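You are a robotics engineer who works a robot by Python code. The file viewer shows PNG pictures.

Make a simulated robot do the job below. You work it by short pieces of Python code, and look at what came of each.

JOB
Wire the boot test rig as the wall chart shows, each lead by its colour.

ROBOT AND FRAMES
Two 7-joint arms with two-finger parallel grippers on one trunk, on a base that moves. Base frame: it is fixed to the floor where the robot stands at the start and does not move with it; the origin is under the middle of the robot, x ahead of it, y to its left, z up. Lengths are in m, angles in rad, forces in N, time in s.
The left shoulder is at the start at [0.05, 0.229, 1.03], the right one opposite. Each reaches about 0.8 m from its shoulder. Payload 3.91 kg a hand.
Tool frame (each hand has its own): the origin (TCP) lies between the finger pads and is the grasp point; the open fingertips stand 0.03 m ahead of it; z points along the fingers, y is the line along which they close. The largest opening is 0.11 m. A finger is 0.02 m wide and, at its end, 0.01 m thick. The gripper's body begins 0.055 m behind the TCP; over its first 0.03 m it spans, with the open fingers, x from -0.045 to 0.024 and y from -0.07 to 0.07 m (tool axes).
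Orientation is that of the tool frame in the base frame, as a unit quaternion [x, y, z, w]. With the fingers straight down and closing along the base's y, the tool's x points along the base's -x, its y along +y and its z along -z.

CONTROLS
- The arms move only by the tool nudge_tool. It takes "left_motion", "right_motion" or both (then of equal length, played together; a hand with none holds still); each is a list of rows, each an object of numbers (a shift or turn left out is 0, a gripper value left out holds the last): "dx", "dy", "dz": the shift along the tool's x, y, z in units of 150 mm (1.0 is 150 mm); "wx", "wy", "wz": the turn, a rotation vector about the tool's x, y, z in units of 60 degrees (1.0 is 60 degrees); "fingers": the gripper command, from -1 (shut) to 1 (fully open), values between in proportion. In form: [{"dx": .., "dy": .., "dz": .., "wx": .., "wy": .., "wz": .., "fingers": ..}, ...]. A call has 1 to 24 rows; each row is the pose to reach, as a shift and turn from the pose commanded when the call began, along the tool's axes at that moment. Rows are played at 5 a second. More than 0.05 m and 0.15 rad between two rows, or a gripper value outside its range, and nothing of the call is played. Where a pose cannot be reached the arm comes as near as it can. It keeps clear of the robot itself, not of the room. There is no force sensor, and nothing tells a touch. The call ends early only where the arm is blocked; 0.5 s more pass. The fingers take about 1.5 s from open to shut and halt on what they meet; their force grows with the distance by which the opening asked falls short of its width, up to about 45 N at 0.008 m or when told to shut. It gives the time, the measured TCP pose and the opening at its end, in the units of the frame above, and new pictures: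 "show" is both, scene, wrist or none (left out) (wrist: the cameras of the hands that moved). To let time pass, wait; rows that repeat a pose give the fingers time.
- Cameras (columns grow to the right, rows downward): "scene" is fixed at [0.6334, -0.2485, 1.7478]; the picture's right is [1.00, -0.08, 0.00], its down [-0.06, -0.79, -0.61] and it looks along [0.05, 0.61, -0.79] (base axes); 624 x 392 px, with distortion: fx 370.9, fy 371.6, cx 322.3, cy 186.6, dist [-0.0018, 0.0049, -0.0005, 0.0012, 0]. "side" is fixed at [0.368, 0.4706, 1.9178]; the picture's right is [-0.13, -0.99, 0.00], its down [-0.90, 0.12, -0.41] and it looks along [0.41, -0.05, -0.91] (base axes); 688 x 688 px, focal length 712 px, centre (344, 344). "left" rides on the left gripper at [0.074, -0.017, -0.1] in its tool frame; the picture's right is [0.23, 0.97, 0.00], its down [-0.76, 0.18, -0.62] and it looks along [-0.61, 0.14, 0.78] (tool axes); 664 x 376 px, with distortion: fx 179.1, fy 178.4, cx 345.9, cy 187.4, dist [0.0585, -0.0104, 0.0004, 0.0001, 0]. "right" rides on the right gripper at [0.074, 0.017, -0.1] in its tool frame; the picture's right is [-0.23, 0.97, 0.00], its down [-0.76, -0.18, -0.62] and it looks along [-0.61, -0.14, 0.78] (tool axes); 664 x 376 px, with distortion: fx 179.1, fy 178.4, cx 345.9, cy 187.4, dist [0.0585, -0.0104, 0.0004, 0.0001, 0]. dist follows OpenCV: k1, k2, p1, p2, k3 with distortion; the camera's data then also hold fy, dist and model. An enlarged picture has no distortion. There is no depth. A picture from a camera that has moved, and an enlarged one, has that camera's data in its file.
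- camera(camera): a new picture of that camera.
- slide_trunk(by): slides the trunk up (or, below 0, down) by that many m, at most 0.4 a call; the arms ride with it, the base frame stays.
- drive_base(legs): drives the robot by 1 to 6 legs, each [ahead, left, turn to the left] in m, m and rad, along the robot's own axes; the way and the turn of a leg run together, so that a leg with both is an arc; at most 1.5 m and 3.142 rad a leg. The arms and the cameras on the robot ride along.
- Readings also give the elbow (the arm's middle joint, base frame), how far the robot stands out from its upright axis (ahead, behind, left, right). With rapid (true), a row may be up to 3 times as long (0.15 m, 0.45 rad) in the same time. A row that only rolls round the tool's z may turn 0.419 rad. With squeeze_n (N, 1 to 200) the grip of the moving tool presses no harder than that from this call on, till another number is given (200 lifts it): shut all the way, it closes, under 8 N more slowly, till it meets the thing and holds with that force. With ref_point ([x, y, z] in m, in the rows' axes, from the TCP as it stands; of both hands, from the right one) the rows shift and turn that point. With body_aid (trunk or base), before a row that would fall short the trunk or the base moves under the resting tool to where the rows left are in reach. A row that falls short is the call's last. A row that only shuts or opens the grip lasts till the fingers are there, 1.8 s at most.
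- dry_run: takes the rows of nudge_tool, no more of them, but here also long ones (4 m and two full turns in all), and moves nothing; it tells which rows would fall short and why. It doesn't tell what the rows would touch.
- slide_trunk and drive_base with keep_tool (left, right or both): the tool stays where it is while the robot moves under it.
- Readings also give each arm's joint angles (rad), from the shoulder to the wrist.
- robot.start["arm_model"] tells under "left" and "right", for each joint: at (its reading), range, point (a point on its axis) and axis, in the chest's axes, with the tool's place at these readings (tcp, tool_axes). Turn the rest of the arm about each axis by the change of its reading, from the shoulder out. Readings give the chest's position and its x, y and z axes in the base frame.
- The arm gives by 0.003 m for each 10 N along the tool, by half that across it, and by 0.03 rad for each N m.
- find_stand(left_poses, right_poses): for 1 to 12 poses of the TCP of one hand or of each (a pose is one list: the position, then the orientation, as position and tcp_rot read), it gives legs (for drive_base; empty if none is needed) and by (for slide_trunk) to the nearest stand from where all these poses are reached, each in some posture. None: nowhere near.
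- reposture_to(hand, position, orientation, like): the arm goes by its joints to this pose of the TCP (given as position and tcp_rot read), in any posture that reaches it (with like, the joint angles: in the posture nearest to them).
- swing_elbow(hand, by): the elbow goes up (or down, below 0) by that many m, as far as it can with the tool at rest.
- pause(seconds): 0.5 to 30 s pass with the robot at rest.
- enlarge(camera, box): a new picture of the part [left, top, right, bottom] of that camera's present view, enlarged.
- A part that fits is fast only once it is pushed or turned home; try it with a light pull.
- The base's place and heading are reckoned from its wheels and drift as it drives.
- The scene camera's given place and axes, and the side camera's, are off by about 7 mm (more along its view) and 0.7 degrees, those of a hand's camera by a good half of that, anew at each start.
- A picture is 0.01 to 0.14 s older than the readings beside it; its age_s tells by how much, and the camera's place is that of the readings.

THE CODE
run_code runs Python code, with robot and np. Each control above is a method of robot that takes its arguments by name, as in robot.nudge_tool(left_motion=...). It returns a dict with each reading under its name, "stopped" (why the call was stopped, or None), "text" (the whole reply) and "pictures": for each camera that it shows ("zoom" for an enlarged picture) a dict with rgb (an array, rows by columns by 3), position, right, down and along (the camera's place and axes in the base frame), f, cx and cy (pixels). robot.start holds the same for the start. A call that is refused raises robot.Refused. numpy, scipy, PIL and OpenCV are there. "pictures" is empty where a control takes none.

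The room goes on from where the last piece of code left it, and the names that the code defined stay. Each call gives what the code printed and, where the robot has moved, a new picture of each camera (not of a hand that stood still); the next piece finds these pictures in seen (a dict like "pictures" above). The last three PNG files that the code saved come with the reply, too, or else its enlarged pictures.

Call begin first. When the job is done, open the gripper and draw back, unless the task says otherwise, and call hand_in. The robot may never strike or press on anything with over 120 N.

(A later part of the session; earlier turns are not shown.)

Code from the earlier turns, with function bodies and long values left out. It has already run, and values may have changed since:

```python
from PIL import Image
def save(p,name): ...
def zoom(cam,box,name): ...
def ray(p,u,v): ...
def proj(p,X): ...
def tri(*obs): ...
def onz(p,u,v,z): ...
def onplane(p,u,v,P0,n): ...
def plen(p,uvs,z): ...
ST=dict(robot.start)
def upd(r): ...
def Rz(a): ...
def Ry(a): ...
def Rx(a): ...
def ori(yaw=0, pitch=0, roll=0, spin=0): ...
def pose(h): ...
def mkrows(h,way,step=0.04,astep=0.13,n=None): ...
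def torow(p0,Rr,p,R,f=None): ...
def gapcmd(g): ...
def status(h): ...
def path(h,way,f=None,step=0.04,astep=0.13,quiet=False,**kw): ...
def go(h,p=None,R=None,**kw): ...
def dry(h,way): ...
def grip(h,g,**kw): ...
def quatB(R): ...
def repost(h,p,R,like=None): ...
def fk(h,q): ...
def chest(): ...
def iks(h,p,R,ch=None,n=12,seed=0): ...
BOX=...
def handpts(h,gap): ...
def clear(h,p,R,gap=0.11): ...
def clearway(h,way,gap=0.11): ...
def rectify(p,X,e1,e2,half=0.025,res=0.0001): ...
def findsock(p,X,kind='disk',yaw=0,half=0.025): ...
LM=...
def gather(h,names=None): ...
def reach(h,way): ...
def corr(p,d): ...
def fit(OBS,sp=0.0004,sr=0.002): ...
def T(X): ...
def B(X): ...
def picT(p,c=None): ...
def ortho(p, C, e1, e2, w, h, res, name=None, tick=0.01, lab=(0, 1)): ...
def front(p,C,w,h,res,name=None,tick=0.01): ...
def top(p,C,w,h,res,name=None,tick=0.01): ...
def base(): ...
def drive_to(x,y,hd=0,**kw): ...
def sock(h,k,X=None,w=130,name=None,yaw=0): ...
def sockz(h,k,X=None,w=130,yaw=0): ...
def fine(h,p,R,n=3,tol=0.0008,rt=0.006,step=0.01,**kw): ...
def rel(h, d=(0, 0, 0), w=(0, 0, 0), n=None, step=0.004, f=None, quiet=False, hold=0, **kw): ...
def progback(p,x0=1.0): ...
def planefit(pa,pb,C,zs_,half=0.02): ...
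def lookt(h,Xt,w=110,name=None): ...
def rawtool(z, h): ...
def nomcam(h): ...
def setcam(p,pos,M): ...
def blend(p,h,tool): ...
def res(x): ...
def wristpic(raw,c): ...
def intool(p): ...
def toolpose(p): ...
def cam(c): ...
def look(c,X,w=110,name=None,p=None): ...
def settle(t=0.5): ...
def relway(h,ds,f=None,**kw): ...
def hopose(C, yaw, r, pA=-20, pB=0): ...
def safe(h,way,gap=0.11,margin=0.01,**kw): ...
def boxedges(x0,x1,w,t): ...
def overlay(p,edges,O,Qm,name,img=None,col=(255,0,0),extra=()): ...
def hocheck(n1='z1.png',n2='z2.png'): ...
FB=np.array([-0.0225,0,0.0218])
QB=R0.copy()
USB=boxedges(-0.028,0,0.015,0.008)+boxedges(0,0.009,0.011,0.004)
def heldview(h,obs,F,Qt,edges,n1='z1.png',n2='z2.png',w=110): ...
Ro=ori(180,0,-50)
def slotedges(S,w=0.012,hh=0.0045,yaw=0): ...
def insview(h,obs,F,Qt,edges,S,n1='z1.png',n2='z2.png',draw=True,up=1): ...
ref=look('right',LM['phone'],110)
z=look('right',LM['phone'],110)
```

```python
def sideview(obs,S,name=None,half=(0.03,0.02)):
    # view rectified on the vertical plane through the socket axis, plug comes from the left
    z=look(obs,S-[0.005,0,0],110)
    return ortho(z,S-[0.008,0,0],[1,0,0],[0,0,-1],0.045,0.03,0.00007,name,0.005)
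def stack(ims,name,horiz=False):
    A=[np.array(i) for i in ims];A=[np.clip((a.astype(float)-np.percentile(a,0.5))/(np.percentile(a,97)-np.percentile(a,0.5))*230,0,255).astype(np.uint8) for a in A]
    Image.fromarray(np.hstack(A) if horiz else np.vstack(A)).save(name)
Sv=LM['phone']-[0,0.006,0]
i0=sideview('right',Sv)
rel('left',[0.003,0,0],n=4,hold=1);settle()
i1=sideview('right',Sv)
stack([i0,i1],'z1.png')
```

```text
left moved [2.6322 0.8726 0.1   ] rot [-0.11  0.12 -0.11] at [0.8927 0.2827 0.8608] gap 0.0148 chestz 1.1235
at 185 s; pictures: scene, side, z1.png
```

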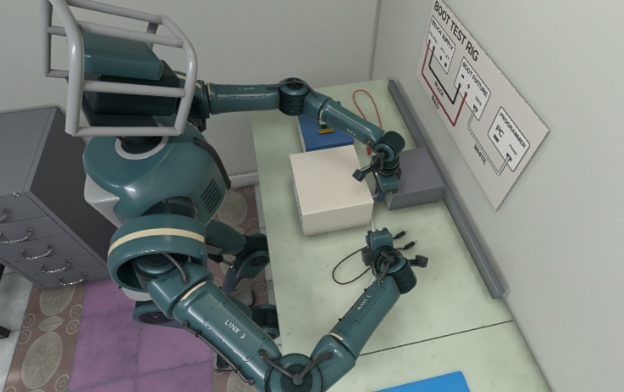

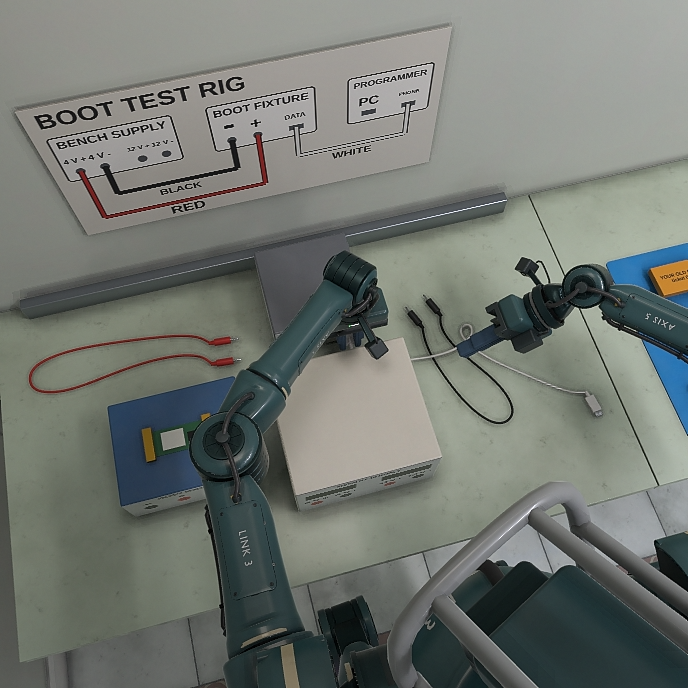

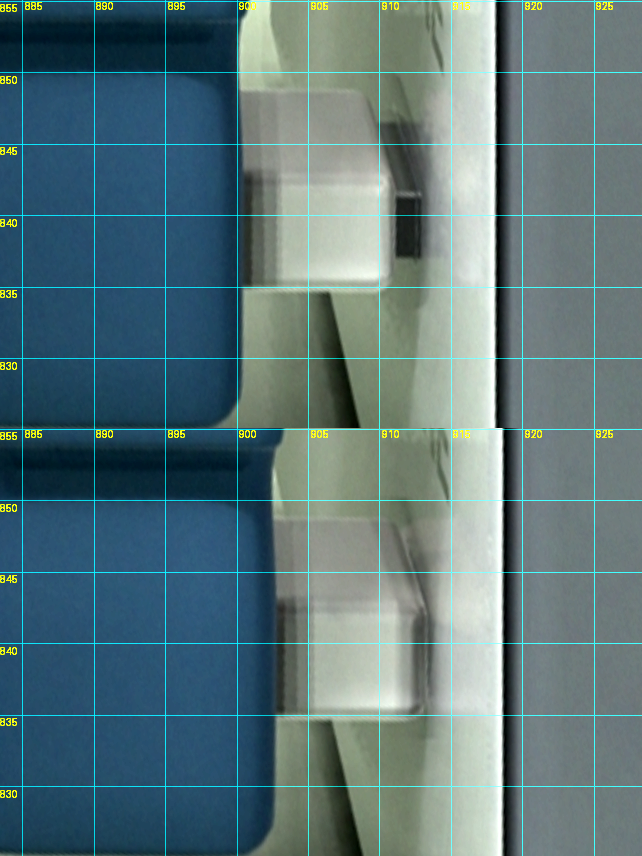

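```python
rel('left',[0.0015,0,0],n=3,hold=1);settle()
i0=sideview('right',Sv)
rel('left',[-0.004,0,0],n=4,hold=1);settle()
i1=sideview('right',Sv)
rel('left',[-0.002,0,0],n=4,hold=1);settle()
i2=sideview('right',Sv)
stack([i.crop((150,100,642,330)) for i in(i0,i1,i2)],'z1.png')
```

```text
left moved [ 0.3054 -1.5514 -0.2   ] rot [ 0.01  0.11 -0.  ] at [0.893  0.2811 0.8606] gap 0.0148 chestz 1.1234
left moved [-0.2976  0.0381 -0.3   ] rot [-0.04 -0.69  0.  ] at [0.8927 0.2812 0.8603] gap 0.0148 chestz 1.1242
left moved [-0.0992  0.0127 -0.1   ] rot [-0.01 -0.23  0.  ] at [0.8926 0.2812 0.8602] gap 0.0148 chestz 1.1242
at 189 s; pictures: scene, side, z1.png
```

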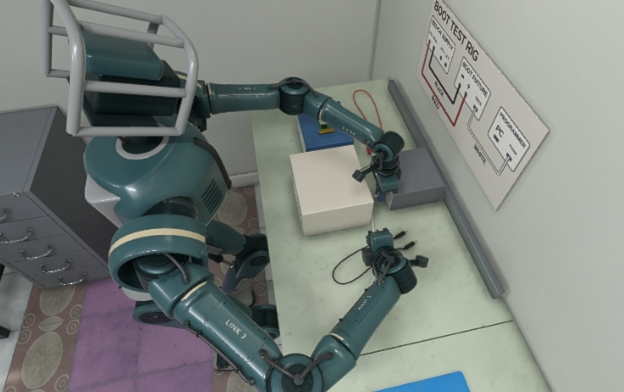

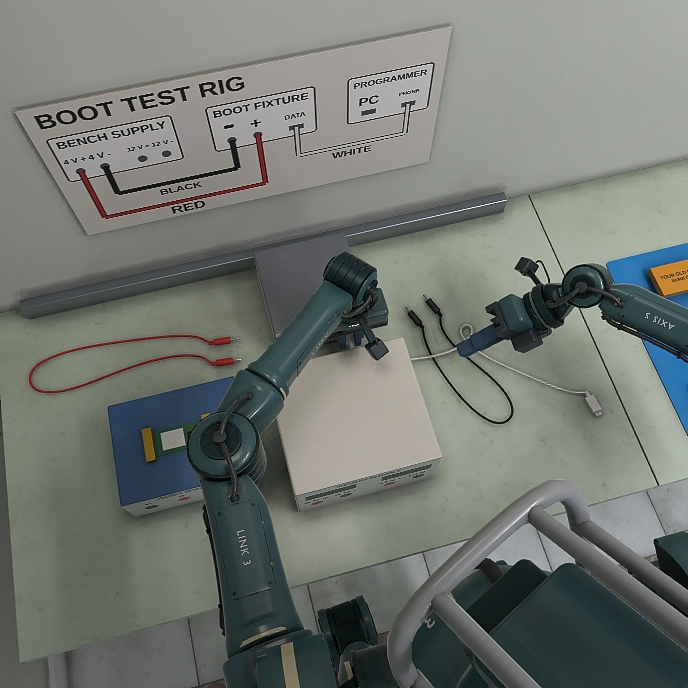

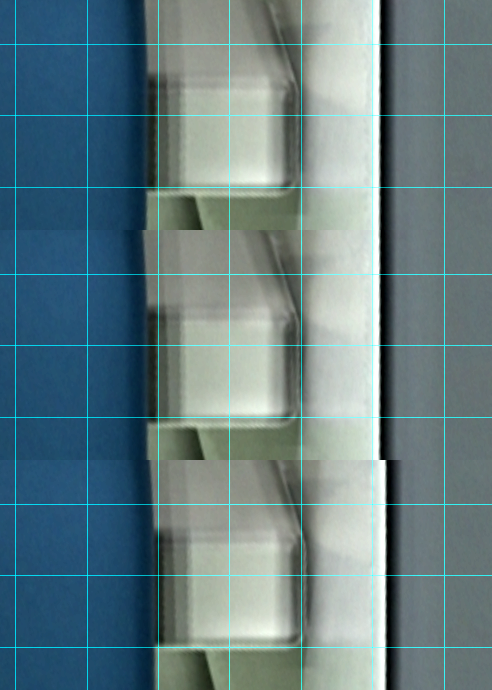

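```python
rel('left',[-0.0007,0,0],n=2,hold=1);settle()
i0=sideview('right',Sv)
rel('left',[0.001,0,0],n=2,hold=1)
grip('left',0.035);settle()
i1=sideview('right',Sv)
rel('left',[-0.004,0,0.06],step=0.006);settle()
i2=sideview('right',Sv)
stack([i.crop((150,100,642,330)) for i in(i0,i1,i2)],'z1.png')
look('right',[0.89,0.28,0.84],160,'z2.png')
```

```text
left moved [-0.0992  0.0127 -0.1   ] rot [ 0.21 -0.36  0.12] at [0.8925 0.2812 0.8601] gap 0.0148 chestz 1.1242
left moved [0. 0. 0.] rot [-0.11  0.12 -0.  ] at [0.8925 0.2812 0.8601] gap 0.0148 chestz 1.1243
gap 0.0347
left moved [-4.6873  0.3988 59.7   ] rot [0. 0. 0.] at [0.8887 0.2827 0.9196] gap 0.0347 chestz 1.1243
at 196 s; pictures: scene, left, side, z1.png, z2.png
```

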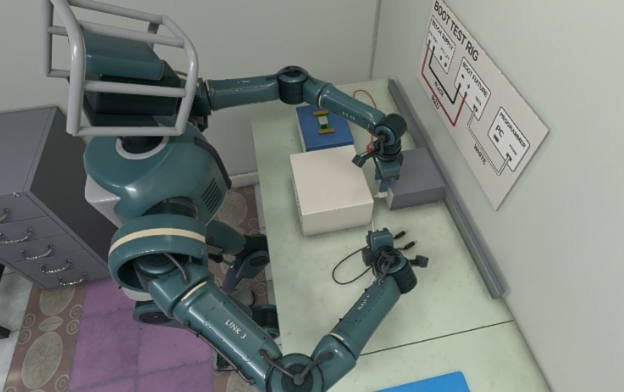

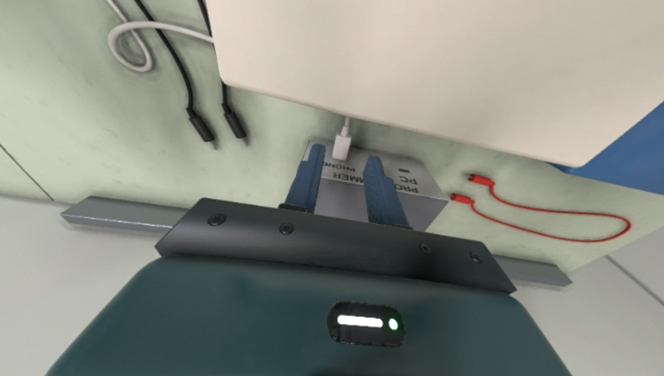

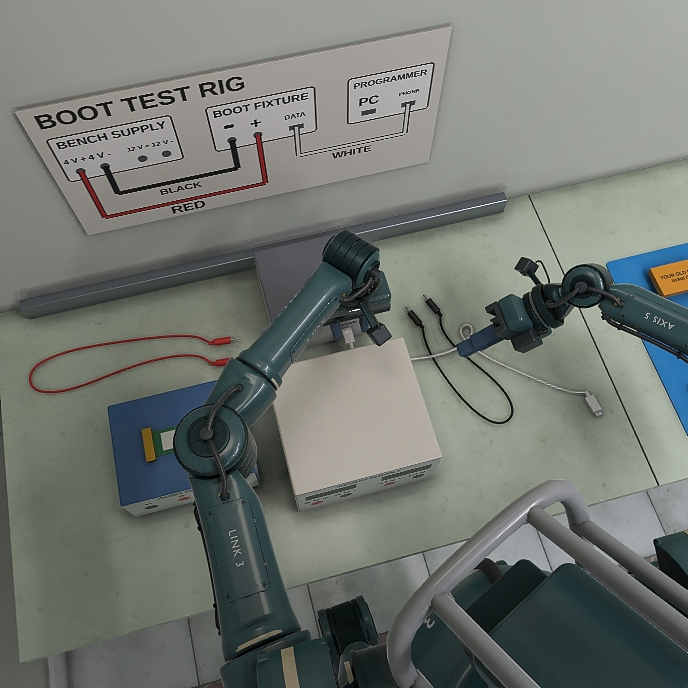

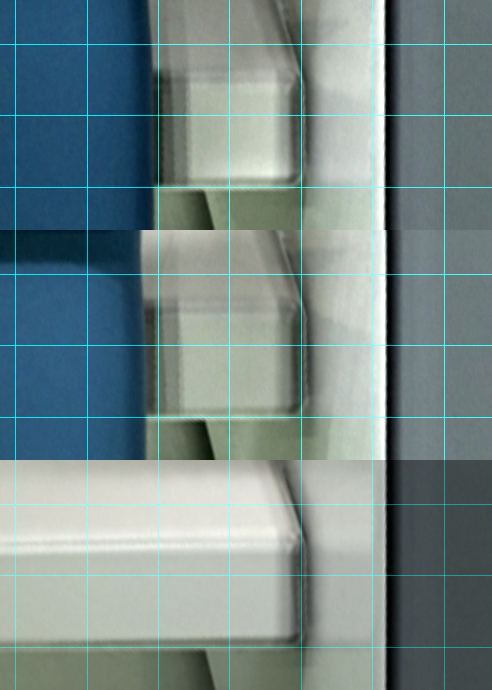

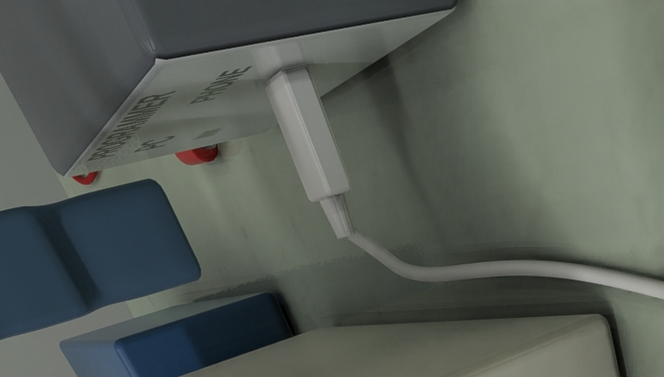

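```python
z,s_=sock('left','pc',LM['pc']+[0.002,0,0]);print(onz(z,*s_[0],0.8401) if s_ else None)
safe('left',[([0.87,0.29,1.0],ori()),([0.75,0.50,1.05],ori(0,10))],0.035)
safe('right',[([0.78,0.05,0.98],Ro),([0.70,-0.12,0.98],ori(-170,0,-20))],0.0,f=gapcmd(0.05));settle()
look('side',[0.8,0.06,0.82],230,'z1.png')
look('scene',[0.8,0.06,0.82],190,'z2.png')
z=look('right',[0.69,-0.07,0.805],130,'z3.png')
```

```text
[0.9158 0.3622 0.8401]
left p [0.7489 0.5003 1.0489] z [ 0.175 -0.003 -0.984] x [-0.984 -0.001 -0.175] gap 0.0347 q [1.684, 1.033, -1.33, 2.009, -1.52, 1.752, -2.161] elb [0.549 0.733 1.15 ] chestz 1.1243
right p [ 0.7045 -0.1184  0.9811] z [-0.061  0.341 -0.938] x [ 0.985  0.172 -0.001] gap 0.0505 q [1.614, 1.428, -1.508, 1.836, -1.194, 1.587, 0.253] elb [ 0.435 -0.28   1.128] chestz 1.1243
at 202 s; pictures: scene, right, left, side, z1.png, z2.png, z3.png
```

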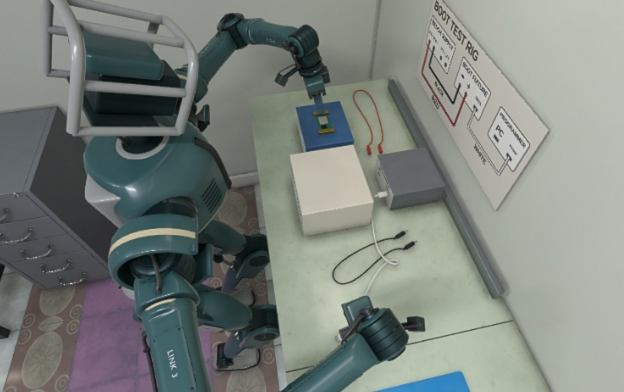

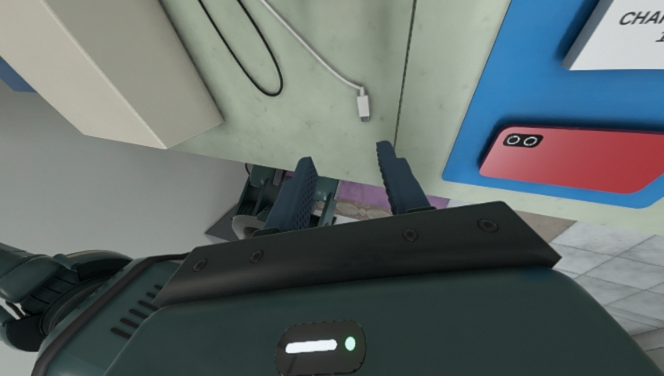

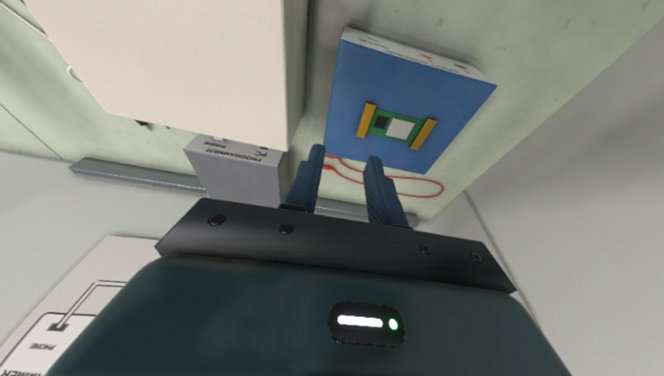

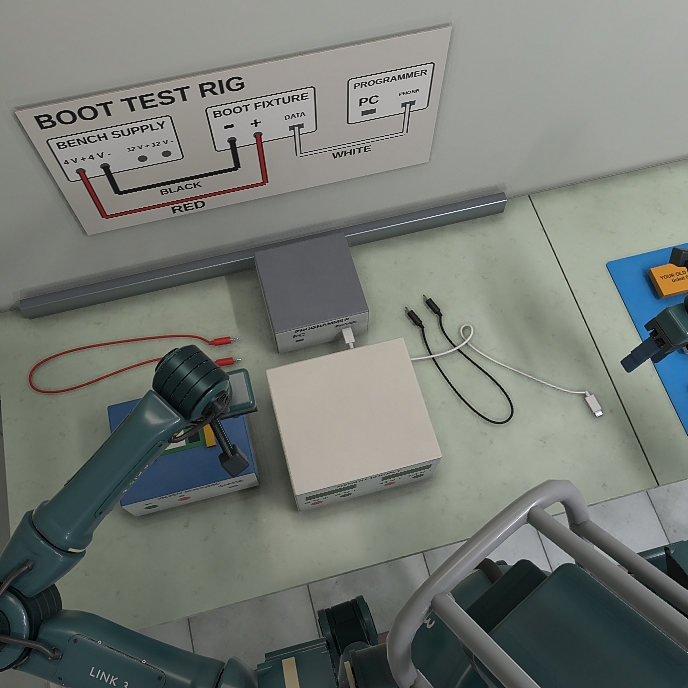

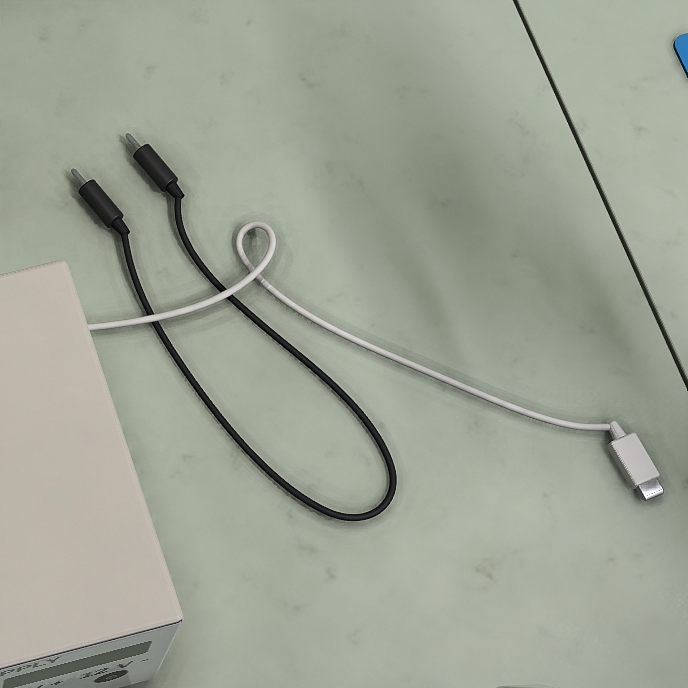

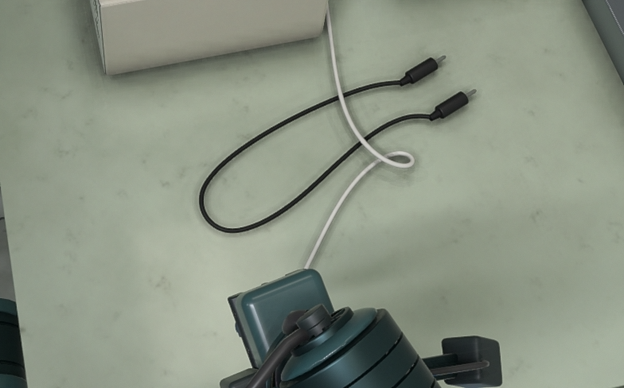

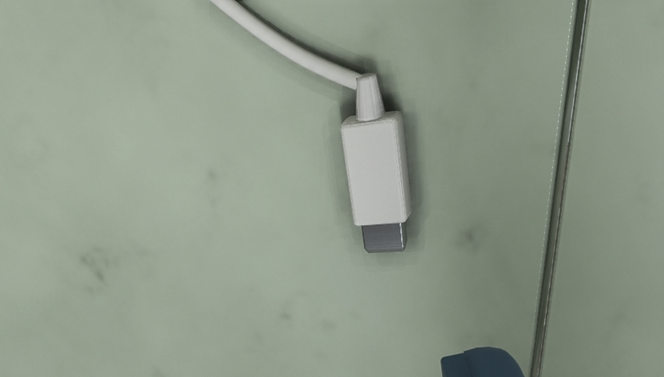

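```python
zP=z
LM['phone']=LM['phone']+[0.0018,0,0];BOX['prog'][0]=0.9157
top(zP,[0.69,-0.08,0.808],0.08,0.08,0.00012,'z1.png',0.005)
for nm,p,R,ch in[('pick',[0.70,-0.08,0.831],ori(-168,0),[0.32,0.25,1.1]),('pick15',[0.70,-0.08,0.831],ori(-168,12),[0.32,0.25,1.1]),('mid',[0.85,0.25,1.05],ori(-300,0),[0.32,0.42,1.1]),('mid2',[0.85,0.42,1.02],ori(-340,0),[0.32,0.42,1.1]),('data',[0.67,0.517,0.865],ori(0,0),[0.22,0.42,1.1]),('data12',[0.67,0.517,0.865],ori(0,12),[0.22,0.42,1.1])]:
    print(nm,[(round(a,2),b.round(1)) for a,b,c in iks('right',p,R,ch,n=12) if b[0]>0.5 and b[2]<0])
```

```text
pick [(np.float64(0.48), array([ 1.3,  1.3, -1.5,  2. , -1.7,  1.4,  0.6])), (np.float64(0.42), array([ 1.3,  1.3, -1.5,  2. ,  1.4, -1.4, -2.6]))]
pick15 [(np.float64(0.46), array([ 1.5,  1.2, -1.7,  1.9, -1.6,  1.5,  0.5])), (np.float64(0.38), array([ 1.4,  1.2, -1.7,  1.9,  1.5, -1.6, -2.6]))]
mid [(np.float64(0.34), array([ 2. ,  0.5, -1.8,  1.3,  1.9, -1.7, -0.3])), (np.float64(0.17), array([ 2.1,  0.5, -2. ,  1.3, -1.1,  1.5,  2.8]))]
mid2 [(np.float64(0.4), array([ 1.9,  0.1, -1.7,  1.1, -1.2,  1.6, -2.5])), (np.float64(0.38), array([ 1.9,  0.1, -1.7,  1.1,  1.9, -1.6,  0.6]))]
data [(np.float64(0.33), array([ 1.5, -0.1, -1.7,  1.3,  1.6, -1.5,  1.3])), (np.float64(0.32), array([ 1.6, -0.1, -1.7,  1.3, -1.5,  1.4, -1.8])), (np.float64(0.29), array([ 1.7, -0.1, -1.9,  1.3,  1.8, -1.3,  1.3]))]
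data12 [(np.float64(0.35), array([ 1.6, -0.1, -1.8,  1.4, -1.7,  1.4, -1.6])), (np.float64(0.33), array([ 1.7, -0.1, -1.9,  1.4,  1.5, -1.3,  1.5]))]
at 202 s; pictures: z1.png
```

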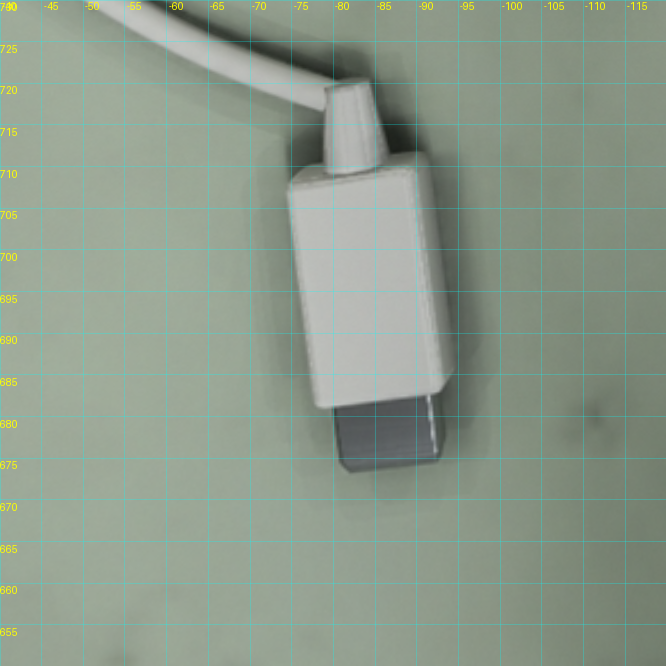

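```python
safe('right',[([0.70,-0.08,1.03],ori(-173,0))])
repost('right',[0.70,-0.08,1.0],ori(-173,10),[1.6,1.3,-1.6,1.9,1.6,-1.7,-2.6])
safe('right',[([0.68,-0.045,0.875],ori(-200,20))],0.05);settle()
zP2=look('right',[0.695,-0.084,0.805],110,'z2.png');top(zP2,[0.69,-0.08,0.808],0.08,0.08,0.00012,'z1.png',0.005)
```

```text
right p [ 0.6976 -0.0816  1.0293] z [ 0.004 -0.002 -1.   ] x [0.992 0.123 0.004] gap 0.0505 q [1.744, 1.279, -1.443, 2.035, -1.398, 1.808, 0.651] elb [ 0.476 -0.271  1.143] chestz 1.1243
right p [ 0.7005 -0.0805  1.0016] z [-0.167 -0.022 -0.986] x [ 0.978  0.122 -0.169] gap 0.0505 q [1.77, 1.201, -1.6, 1.932, 1.794, -1.833, -2.513] elb [ 0.496 -0.26   1.149] chestz 1.1227
right p [ 0.6798 -0.0436  0.8738] z [-0.33   0.117 -0.937] x [ 0.879 -0.323 -0.35 ] gap 0.0505 q [1.489, 1.154, -1.698, 1.901, 1.787, -1.559, -2.068] elb [ 0.511 -0.254  1.11 ] chestz 1.1227
at 211 s; pictures: scene, right, side, z2.png, z1.png
```

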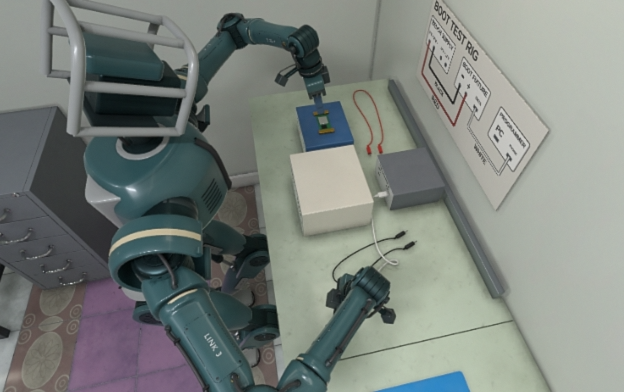

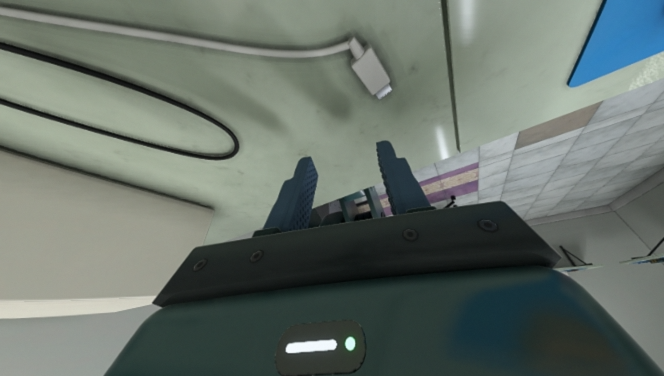

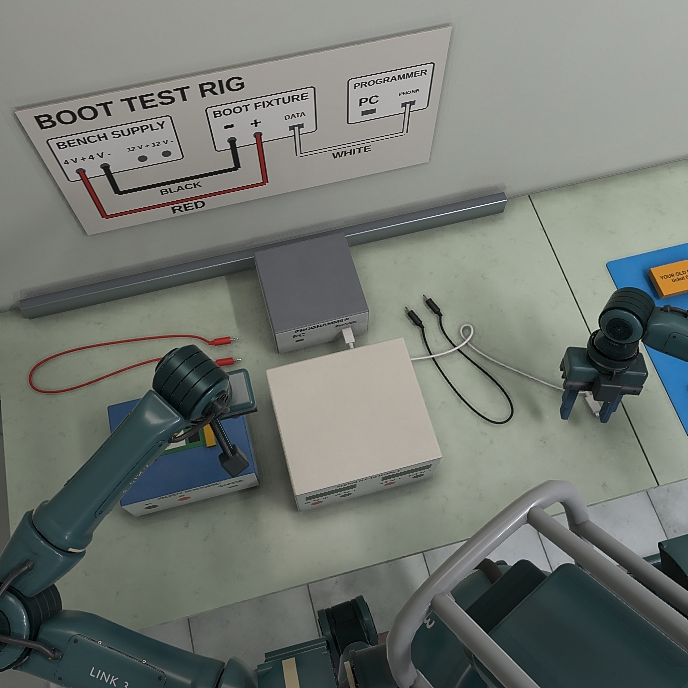

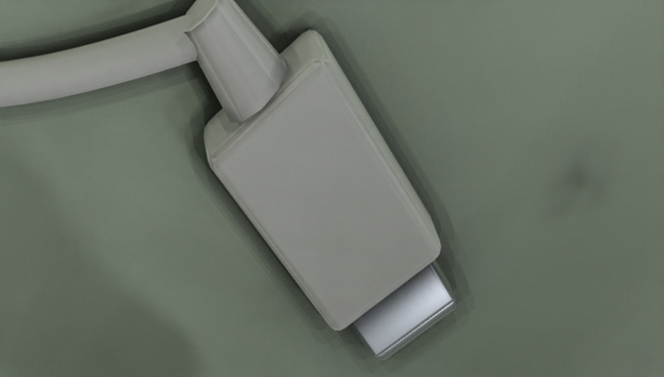

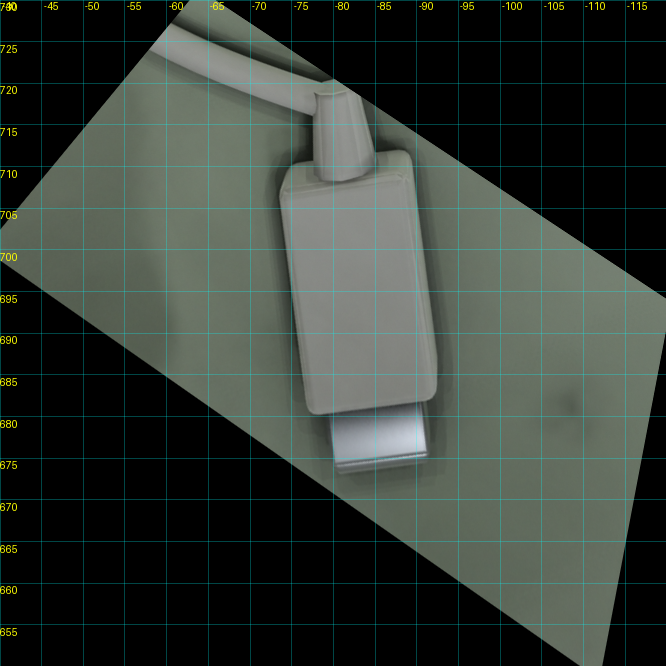

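```python
R=ori(-173,0);a=Rz(-173)[:,0];F=np.array([0.6814,-0.0849,0.8312]);tgt=F-0.018*a
safe('right',[(tgt+[0,0,0.025],R)],0.03,f=gapcmd(0.03));settle()
go('right',tgt+[0,0,0.012],R,step=0.005);settle()
z=lookt('right',[0,0,0.035],110);t_,R_=toolpose(z);overlay(z,USB,np.array([0.6814,-0.0849,0.8042]),Rz(-173),'z1.png')
rel('right',tgt-t_,step=0.003);settle()
z=lookt('right',[0,0,0.03],110);t_,R_=toolpose(z);overlay(z,USB,np.array([0.6814,-0.0849,0.8042]),Rz(-173),'z2.png');print(t_-tgt)
```

```text
right p [ 0.699  -0.0849  0.8567] z [-0.002 -0.004 -1.   ] x [ 0.993  0.119 -0.002] gap 0.0298 q [1.454, 1.292, -1.696, 2.035, 1.433, -1.375, -2.508] elb [ 0.473 -0.274  1.111] chestz 1.1227
right p [ 0.6992 -0.0811  0.8421] z [-0.002 -0.004 -1.   ] x [ 0.993  0.119 -0.002] gap 0.0298 q [1.424, 1.278, -1.71, 2.026, 1.407, -1.342, -2.498] elb [ 0.475 -0.27   1.102] chestz 1.1227
right moved [ -0.3558  -2.7773 -11.5   ] rot [0. 0. 0.] at [ 0.6988 -0.0841  0.8306] gap 0.0298 chestz 1.1227
[ 0.     -0.0006  0.0001]
at 216 s; pictures: scene, right, side, z1.png, z2.png
```

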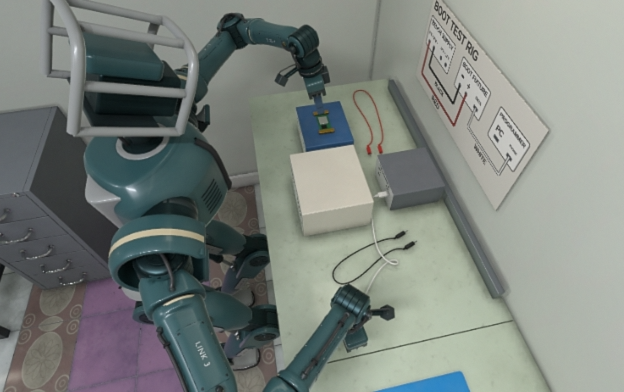

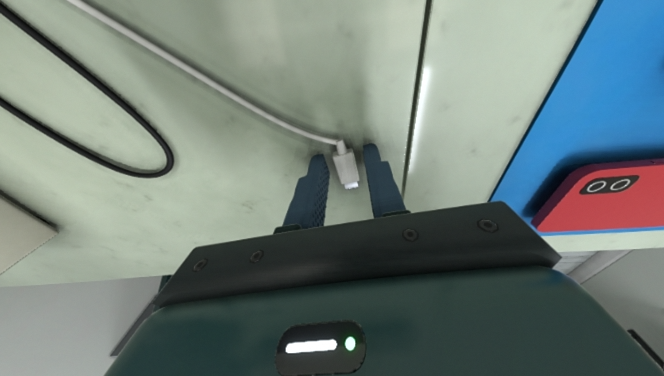

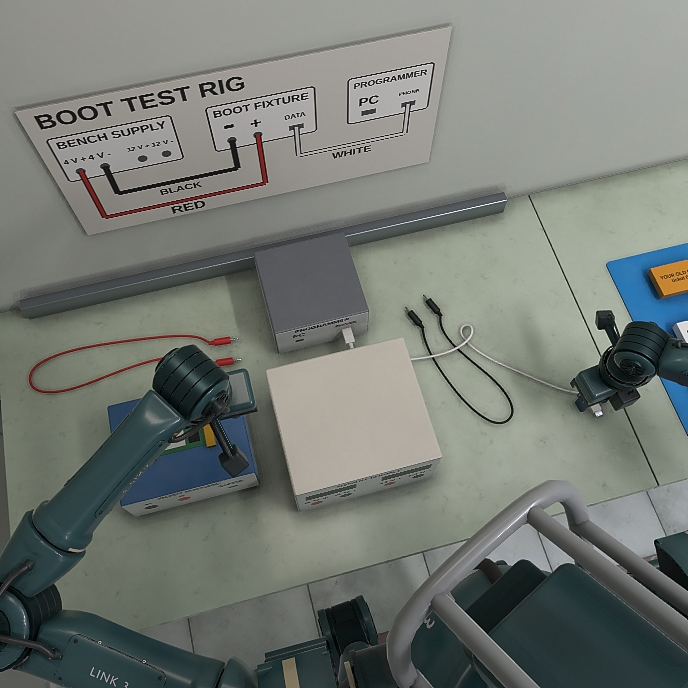

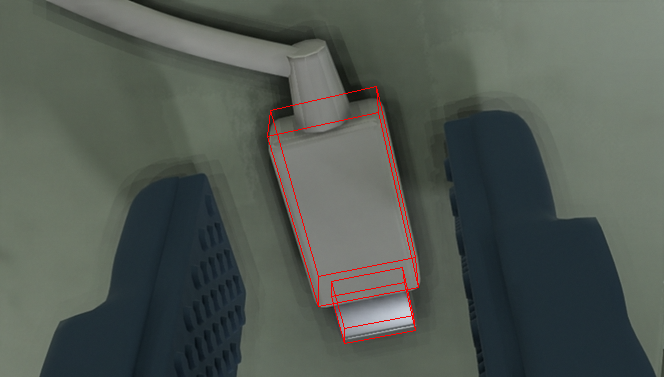

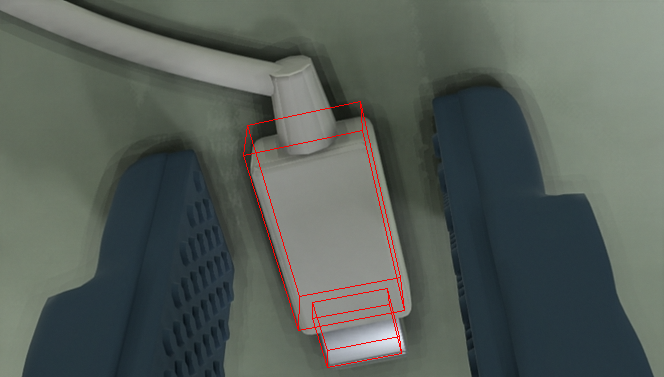

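```python
grip('right',0.0,squeeze_n=45);settle()
rel('right',[0,0,0.03],step=0.006);settle()
FR=np.array([-0.0187,0,0.027])
heldview('right',None,FR,QB,USB,'z1.png');print(ST['right_finger_gap'])
safe('left',[([0.70,0.62,1.08],ori(0,10))],0.035)
wr=[([0.73,-0.02,0.93],ori(-190,0)),([0.79,0.05,1.02],ori(-230,0)),([0.84,0.16,1.08],ori(-280,0))]
safe('right',wr,0.015,step=0.025,astep=0.1);settle()
look('scene',[0.85,0.2,0.93],220,'z2.png')
```

```text
gap 0.0148
right moved [ 0.4324 -0.5595 30.2   ] rot [-0.   -0.11 -0.  ] at [ 0.6991 -0.0846  0.8611] gap 0.0148 chestz 1.1227
0.0148
left p [0.7008 0.6167 1.0795] z [ 0.172 -0.001 -0.985] x [-0.985 -0.001 -0.172] gap 0.0347 q [1.719, 1.386, -1.236, 2.033, -1.431, 1.848, -2.47] elb [0.451 0.781 1.142] chestz 1.1227
right p [0.84   0.1614 1.0795] z [ 0.003  0.002 -1.   ] x [-0.175 -0.985 -0.003] gap 0.0148 q [1.883, 0.356, -1.587, 1.299, 1.829, -1.735, -0.438] elb [ 0.652 -0.068  1.215] chestz 1.1231
at 227 s; pictures: scene, right, left, side, z1.png, z2.png
```

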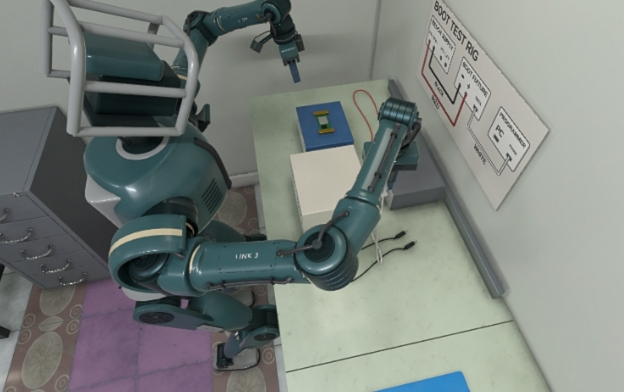

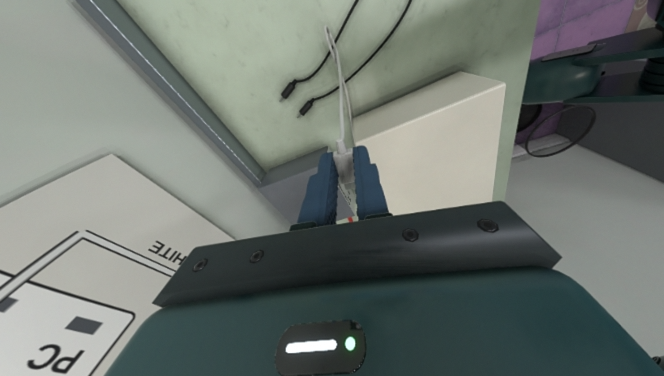

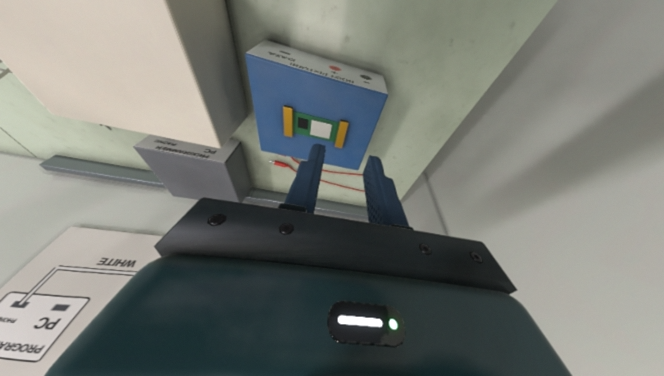

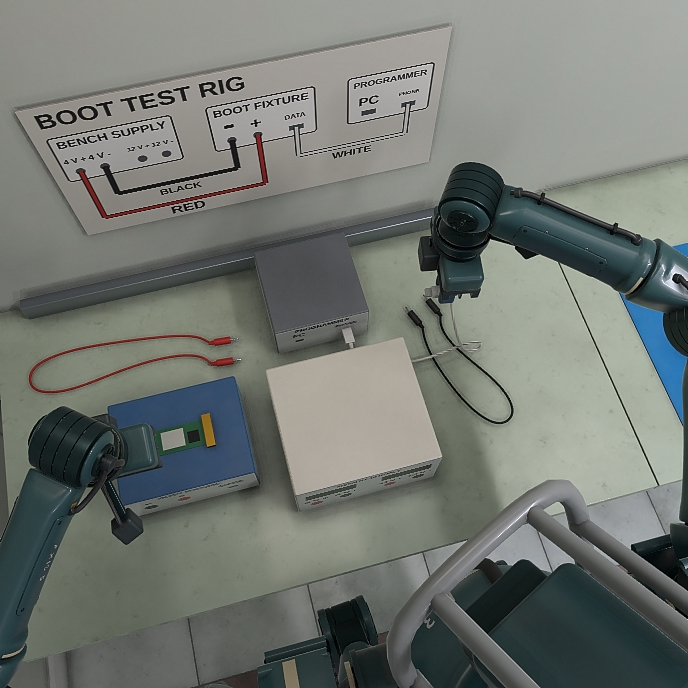

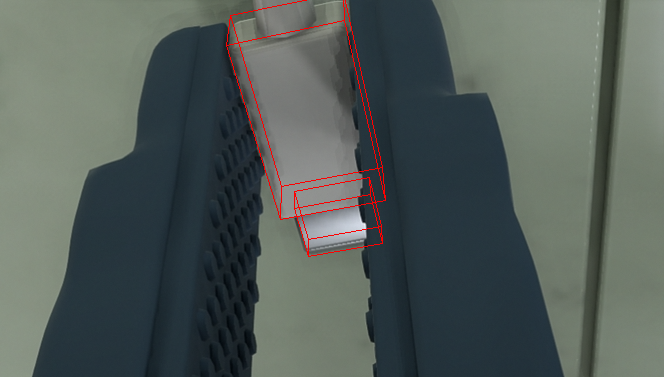

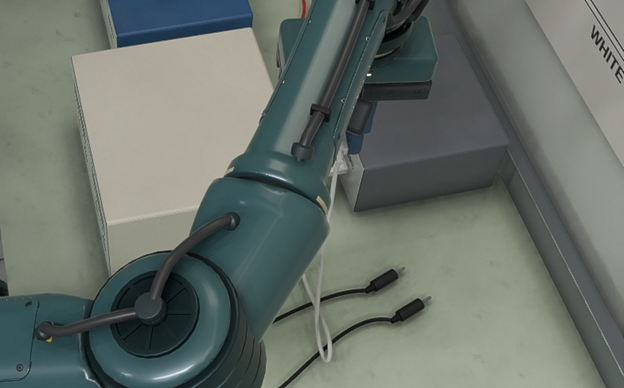

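```python
safe('right',[([0.885,0.17,1.09],ori(-290,0))],0.015,step=0.02)
drive_to(0.32,0.40)
safe('right',[([0.89,0.42,1.07],ori(-300,0))],0.015,step=0.02);settle()
look('side',[0.85,0.33,0.9],260,'z1.png');look('left',[0.87,0.33,0.92],260,'z2.png')
```

```text
right p [0.8832 0.1697 1.0897] z [ 0.001 -0.006 -1.   ] x [-0.34  -0.94   0.005] gap 0.0148 q [1.878, 0.209, -1.599, 0.986, 1.798, -1.77, -0.435] elb [ 0.662 -0.024  1.217] chestz 1.1231
[ 0.3192  0.4018 -0.0064] [0.624, 0.295, 0.594, 0.338]
right p [0.8907 0.4198 1.0707] z [ 0.002 -0.004 -1.   ] x [-0.498 -0.867  0.002] gap 0.0148 q [1.831, -0.152, -1.581, 0.585, 1.752, -1.756, -0.302] elb [0.661 0.234 1.204] chestz 1.1233
at 233 s; pictures: scene, right, left, side, z1.png, z2.png
```

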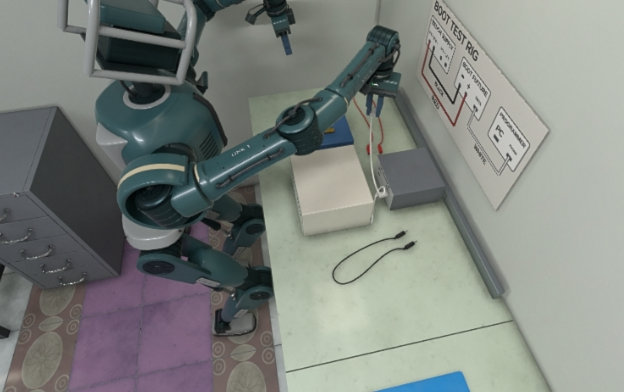

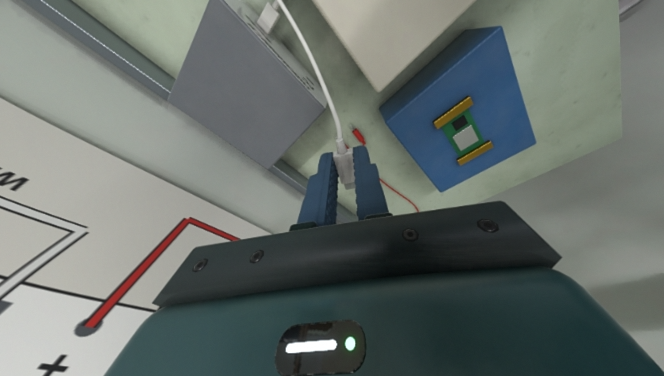

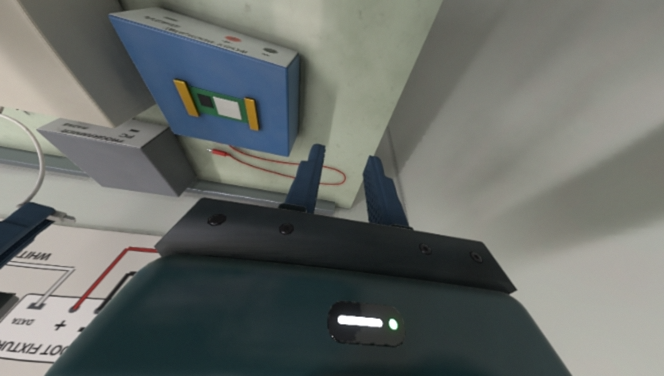

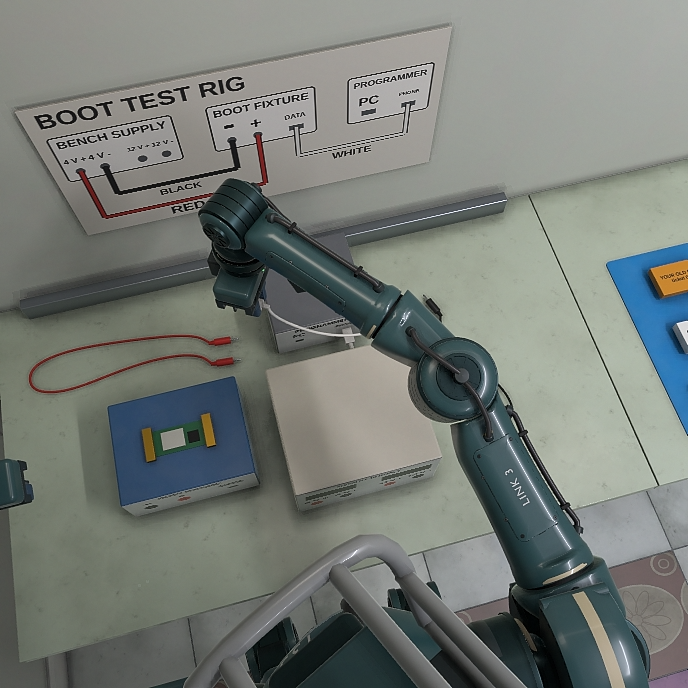

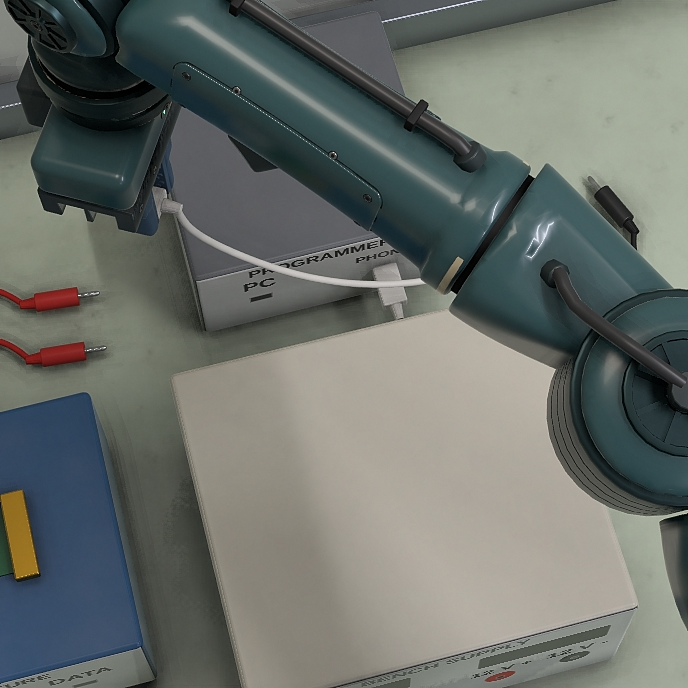

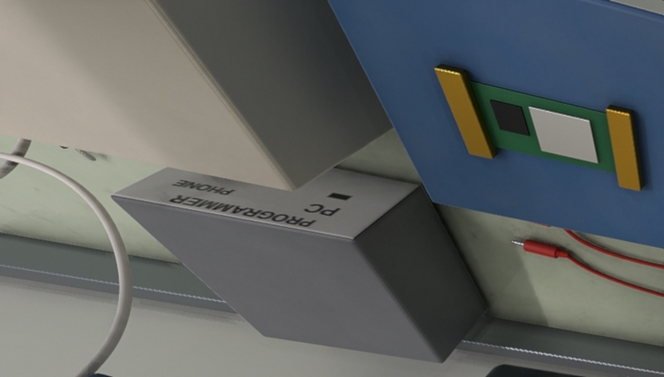

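```python
safe('right',[([0.86,0.47,1.03],ori(-305,0))],0.015,step=0.015)
look('scene',[0.87,0.3,0.9],120,'z1.png')
drive_to(0.22,0.40);settle()
look('scene',[0.83,0.35,0.9],140,'z2.png');look('side',[0.8,0.4,0.9],230,'z3.png');status('right')
```

```text
right p [0.8609 0.4716 1.0294] z [-0.002  0.004 -1.   ] x [-0.572 -0.82  -0.002] gap 0.0148 q [1.787, -0.199, -1.623, 0.709, 1.784, -1.67, -0.056] elb [0.663 0.249 1.188] chestz 1.1223
[ 0.2217  0.3956 -0.0064] [0.6, 0.295, 0.594, 0.295]
right p [0.7619 0.4677 1.0284] z [-0.002  0.004 -1.   ] x [-0.572 -0.82  -0.002] gap 0.0148 q [1.787, -0.197, -1.621, 0.71, 1.784, -1.669, -0.054] elb [0.562 0.247 1.184] chestz 1.1224
at 236 s; pictures: scene, right, left, side, z1.png, z2.png, z3.png
```

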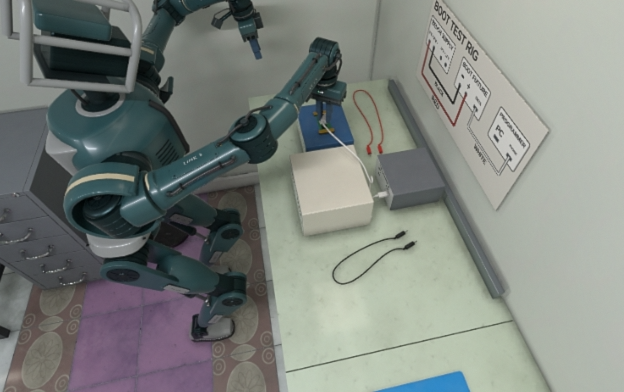

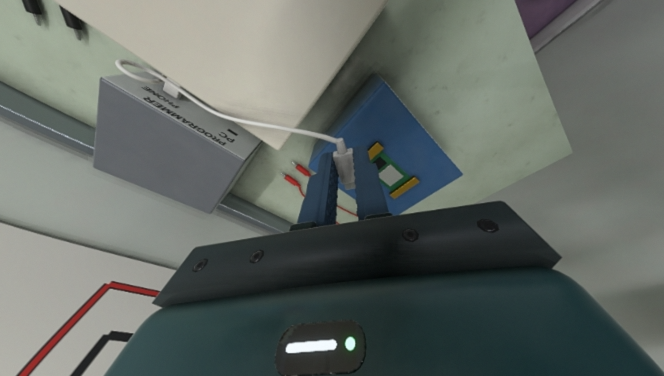

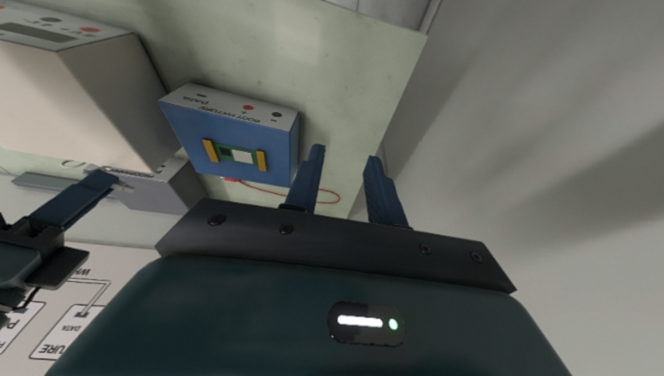

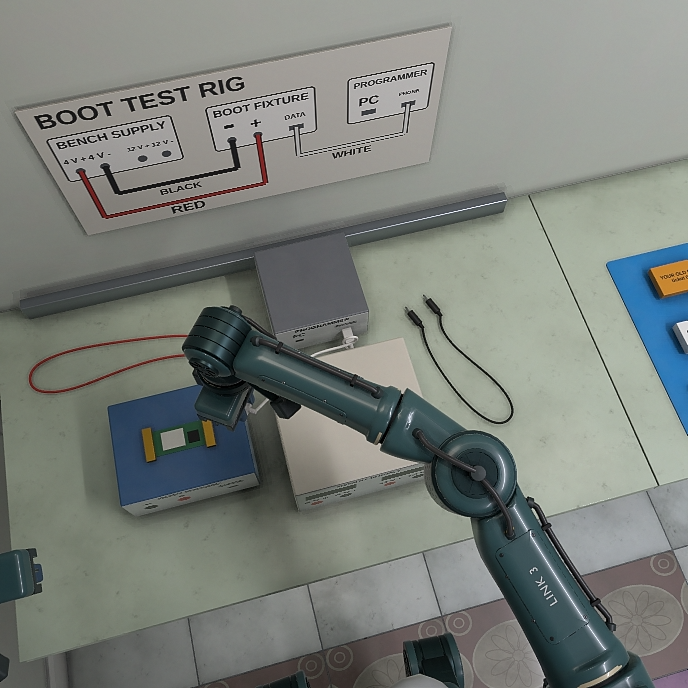

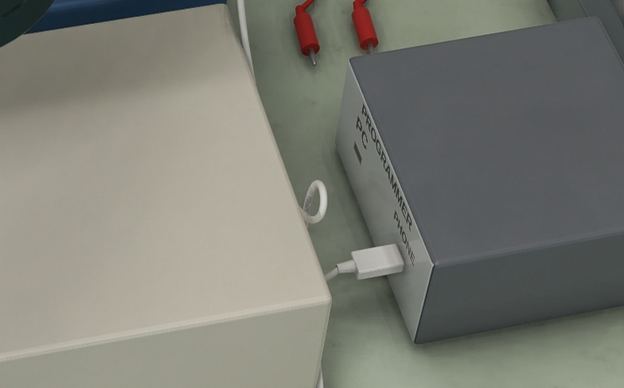

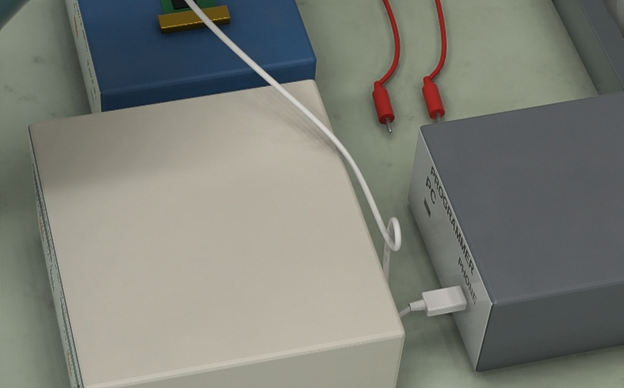

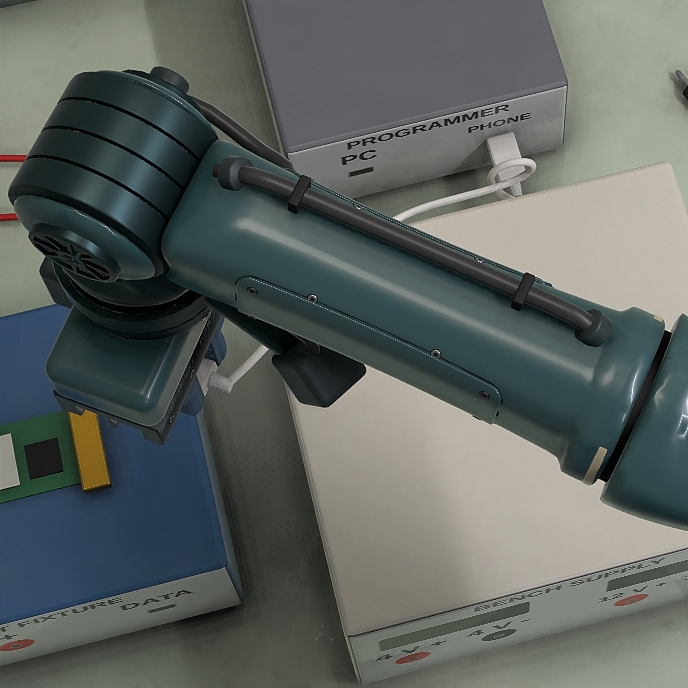

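```python
safe('right',[([0.715,0.48,0.975],ori(-330,0))],0.015,step=0.012,astep=0.07);settle()
look('scene',[0.83,0.35,0.9],140,'z1.png');look('side',[0.8,0.38,0.9],200,'z2.png');look('left',[0.8,0.38,0.9],220,'z3.png')
```

```text
right p [0.715  0.4811 0.9766] z [ 0.002  0.002 -1.   ] x [-0.866 -0.5   -0.003] gap 0.0148 q [1.719, -0.101, -1.651, 1.054, 1.747, -1.559, 0.621] elb [0.571 0.214 1.168] chestz 1.1224
at 239 s; pictures: scene, right, side, z1.png, z2.png, z3.png
```

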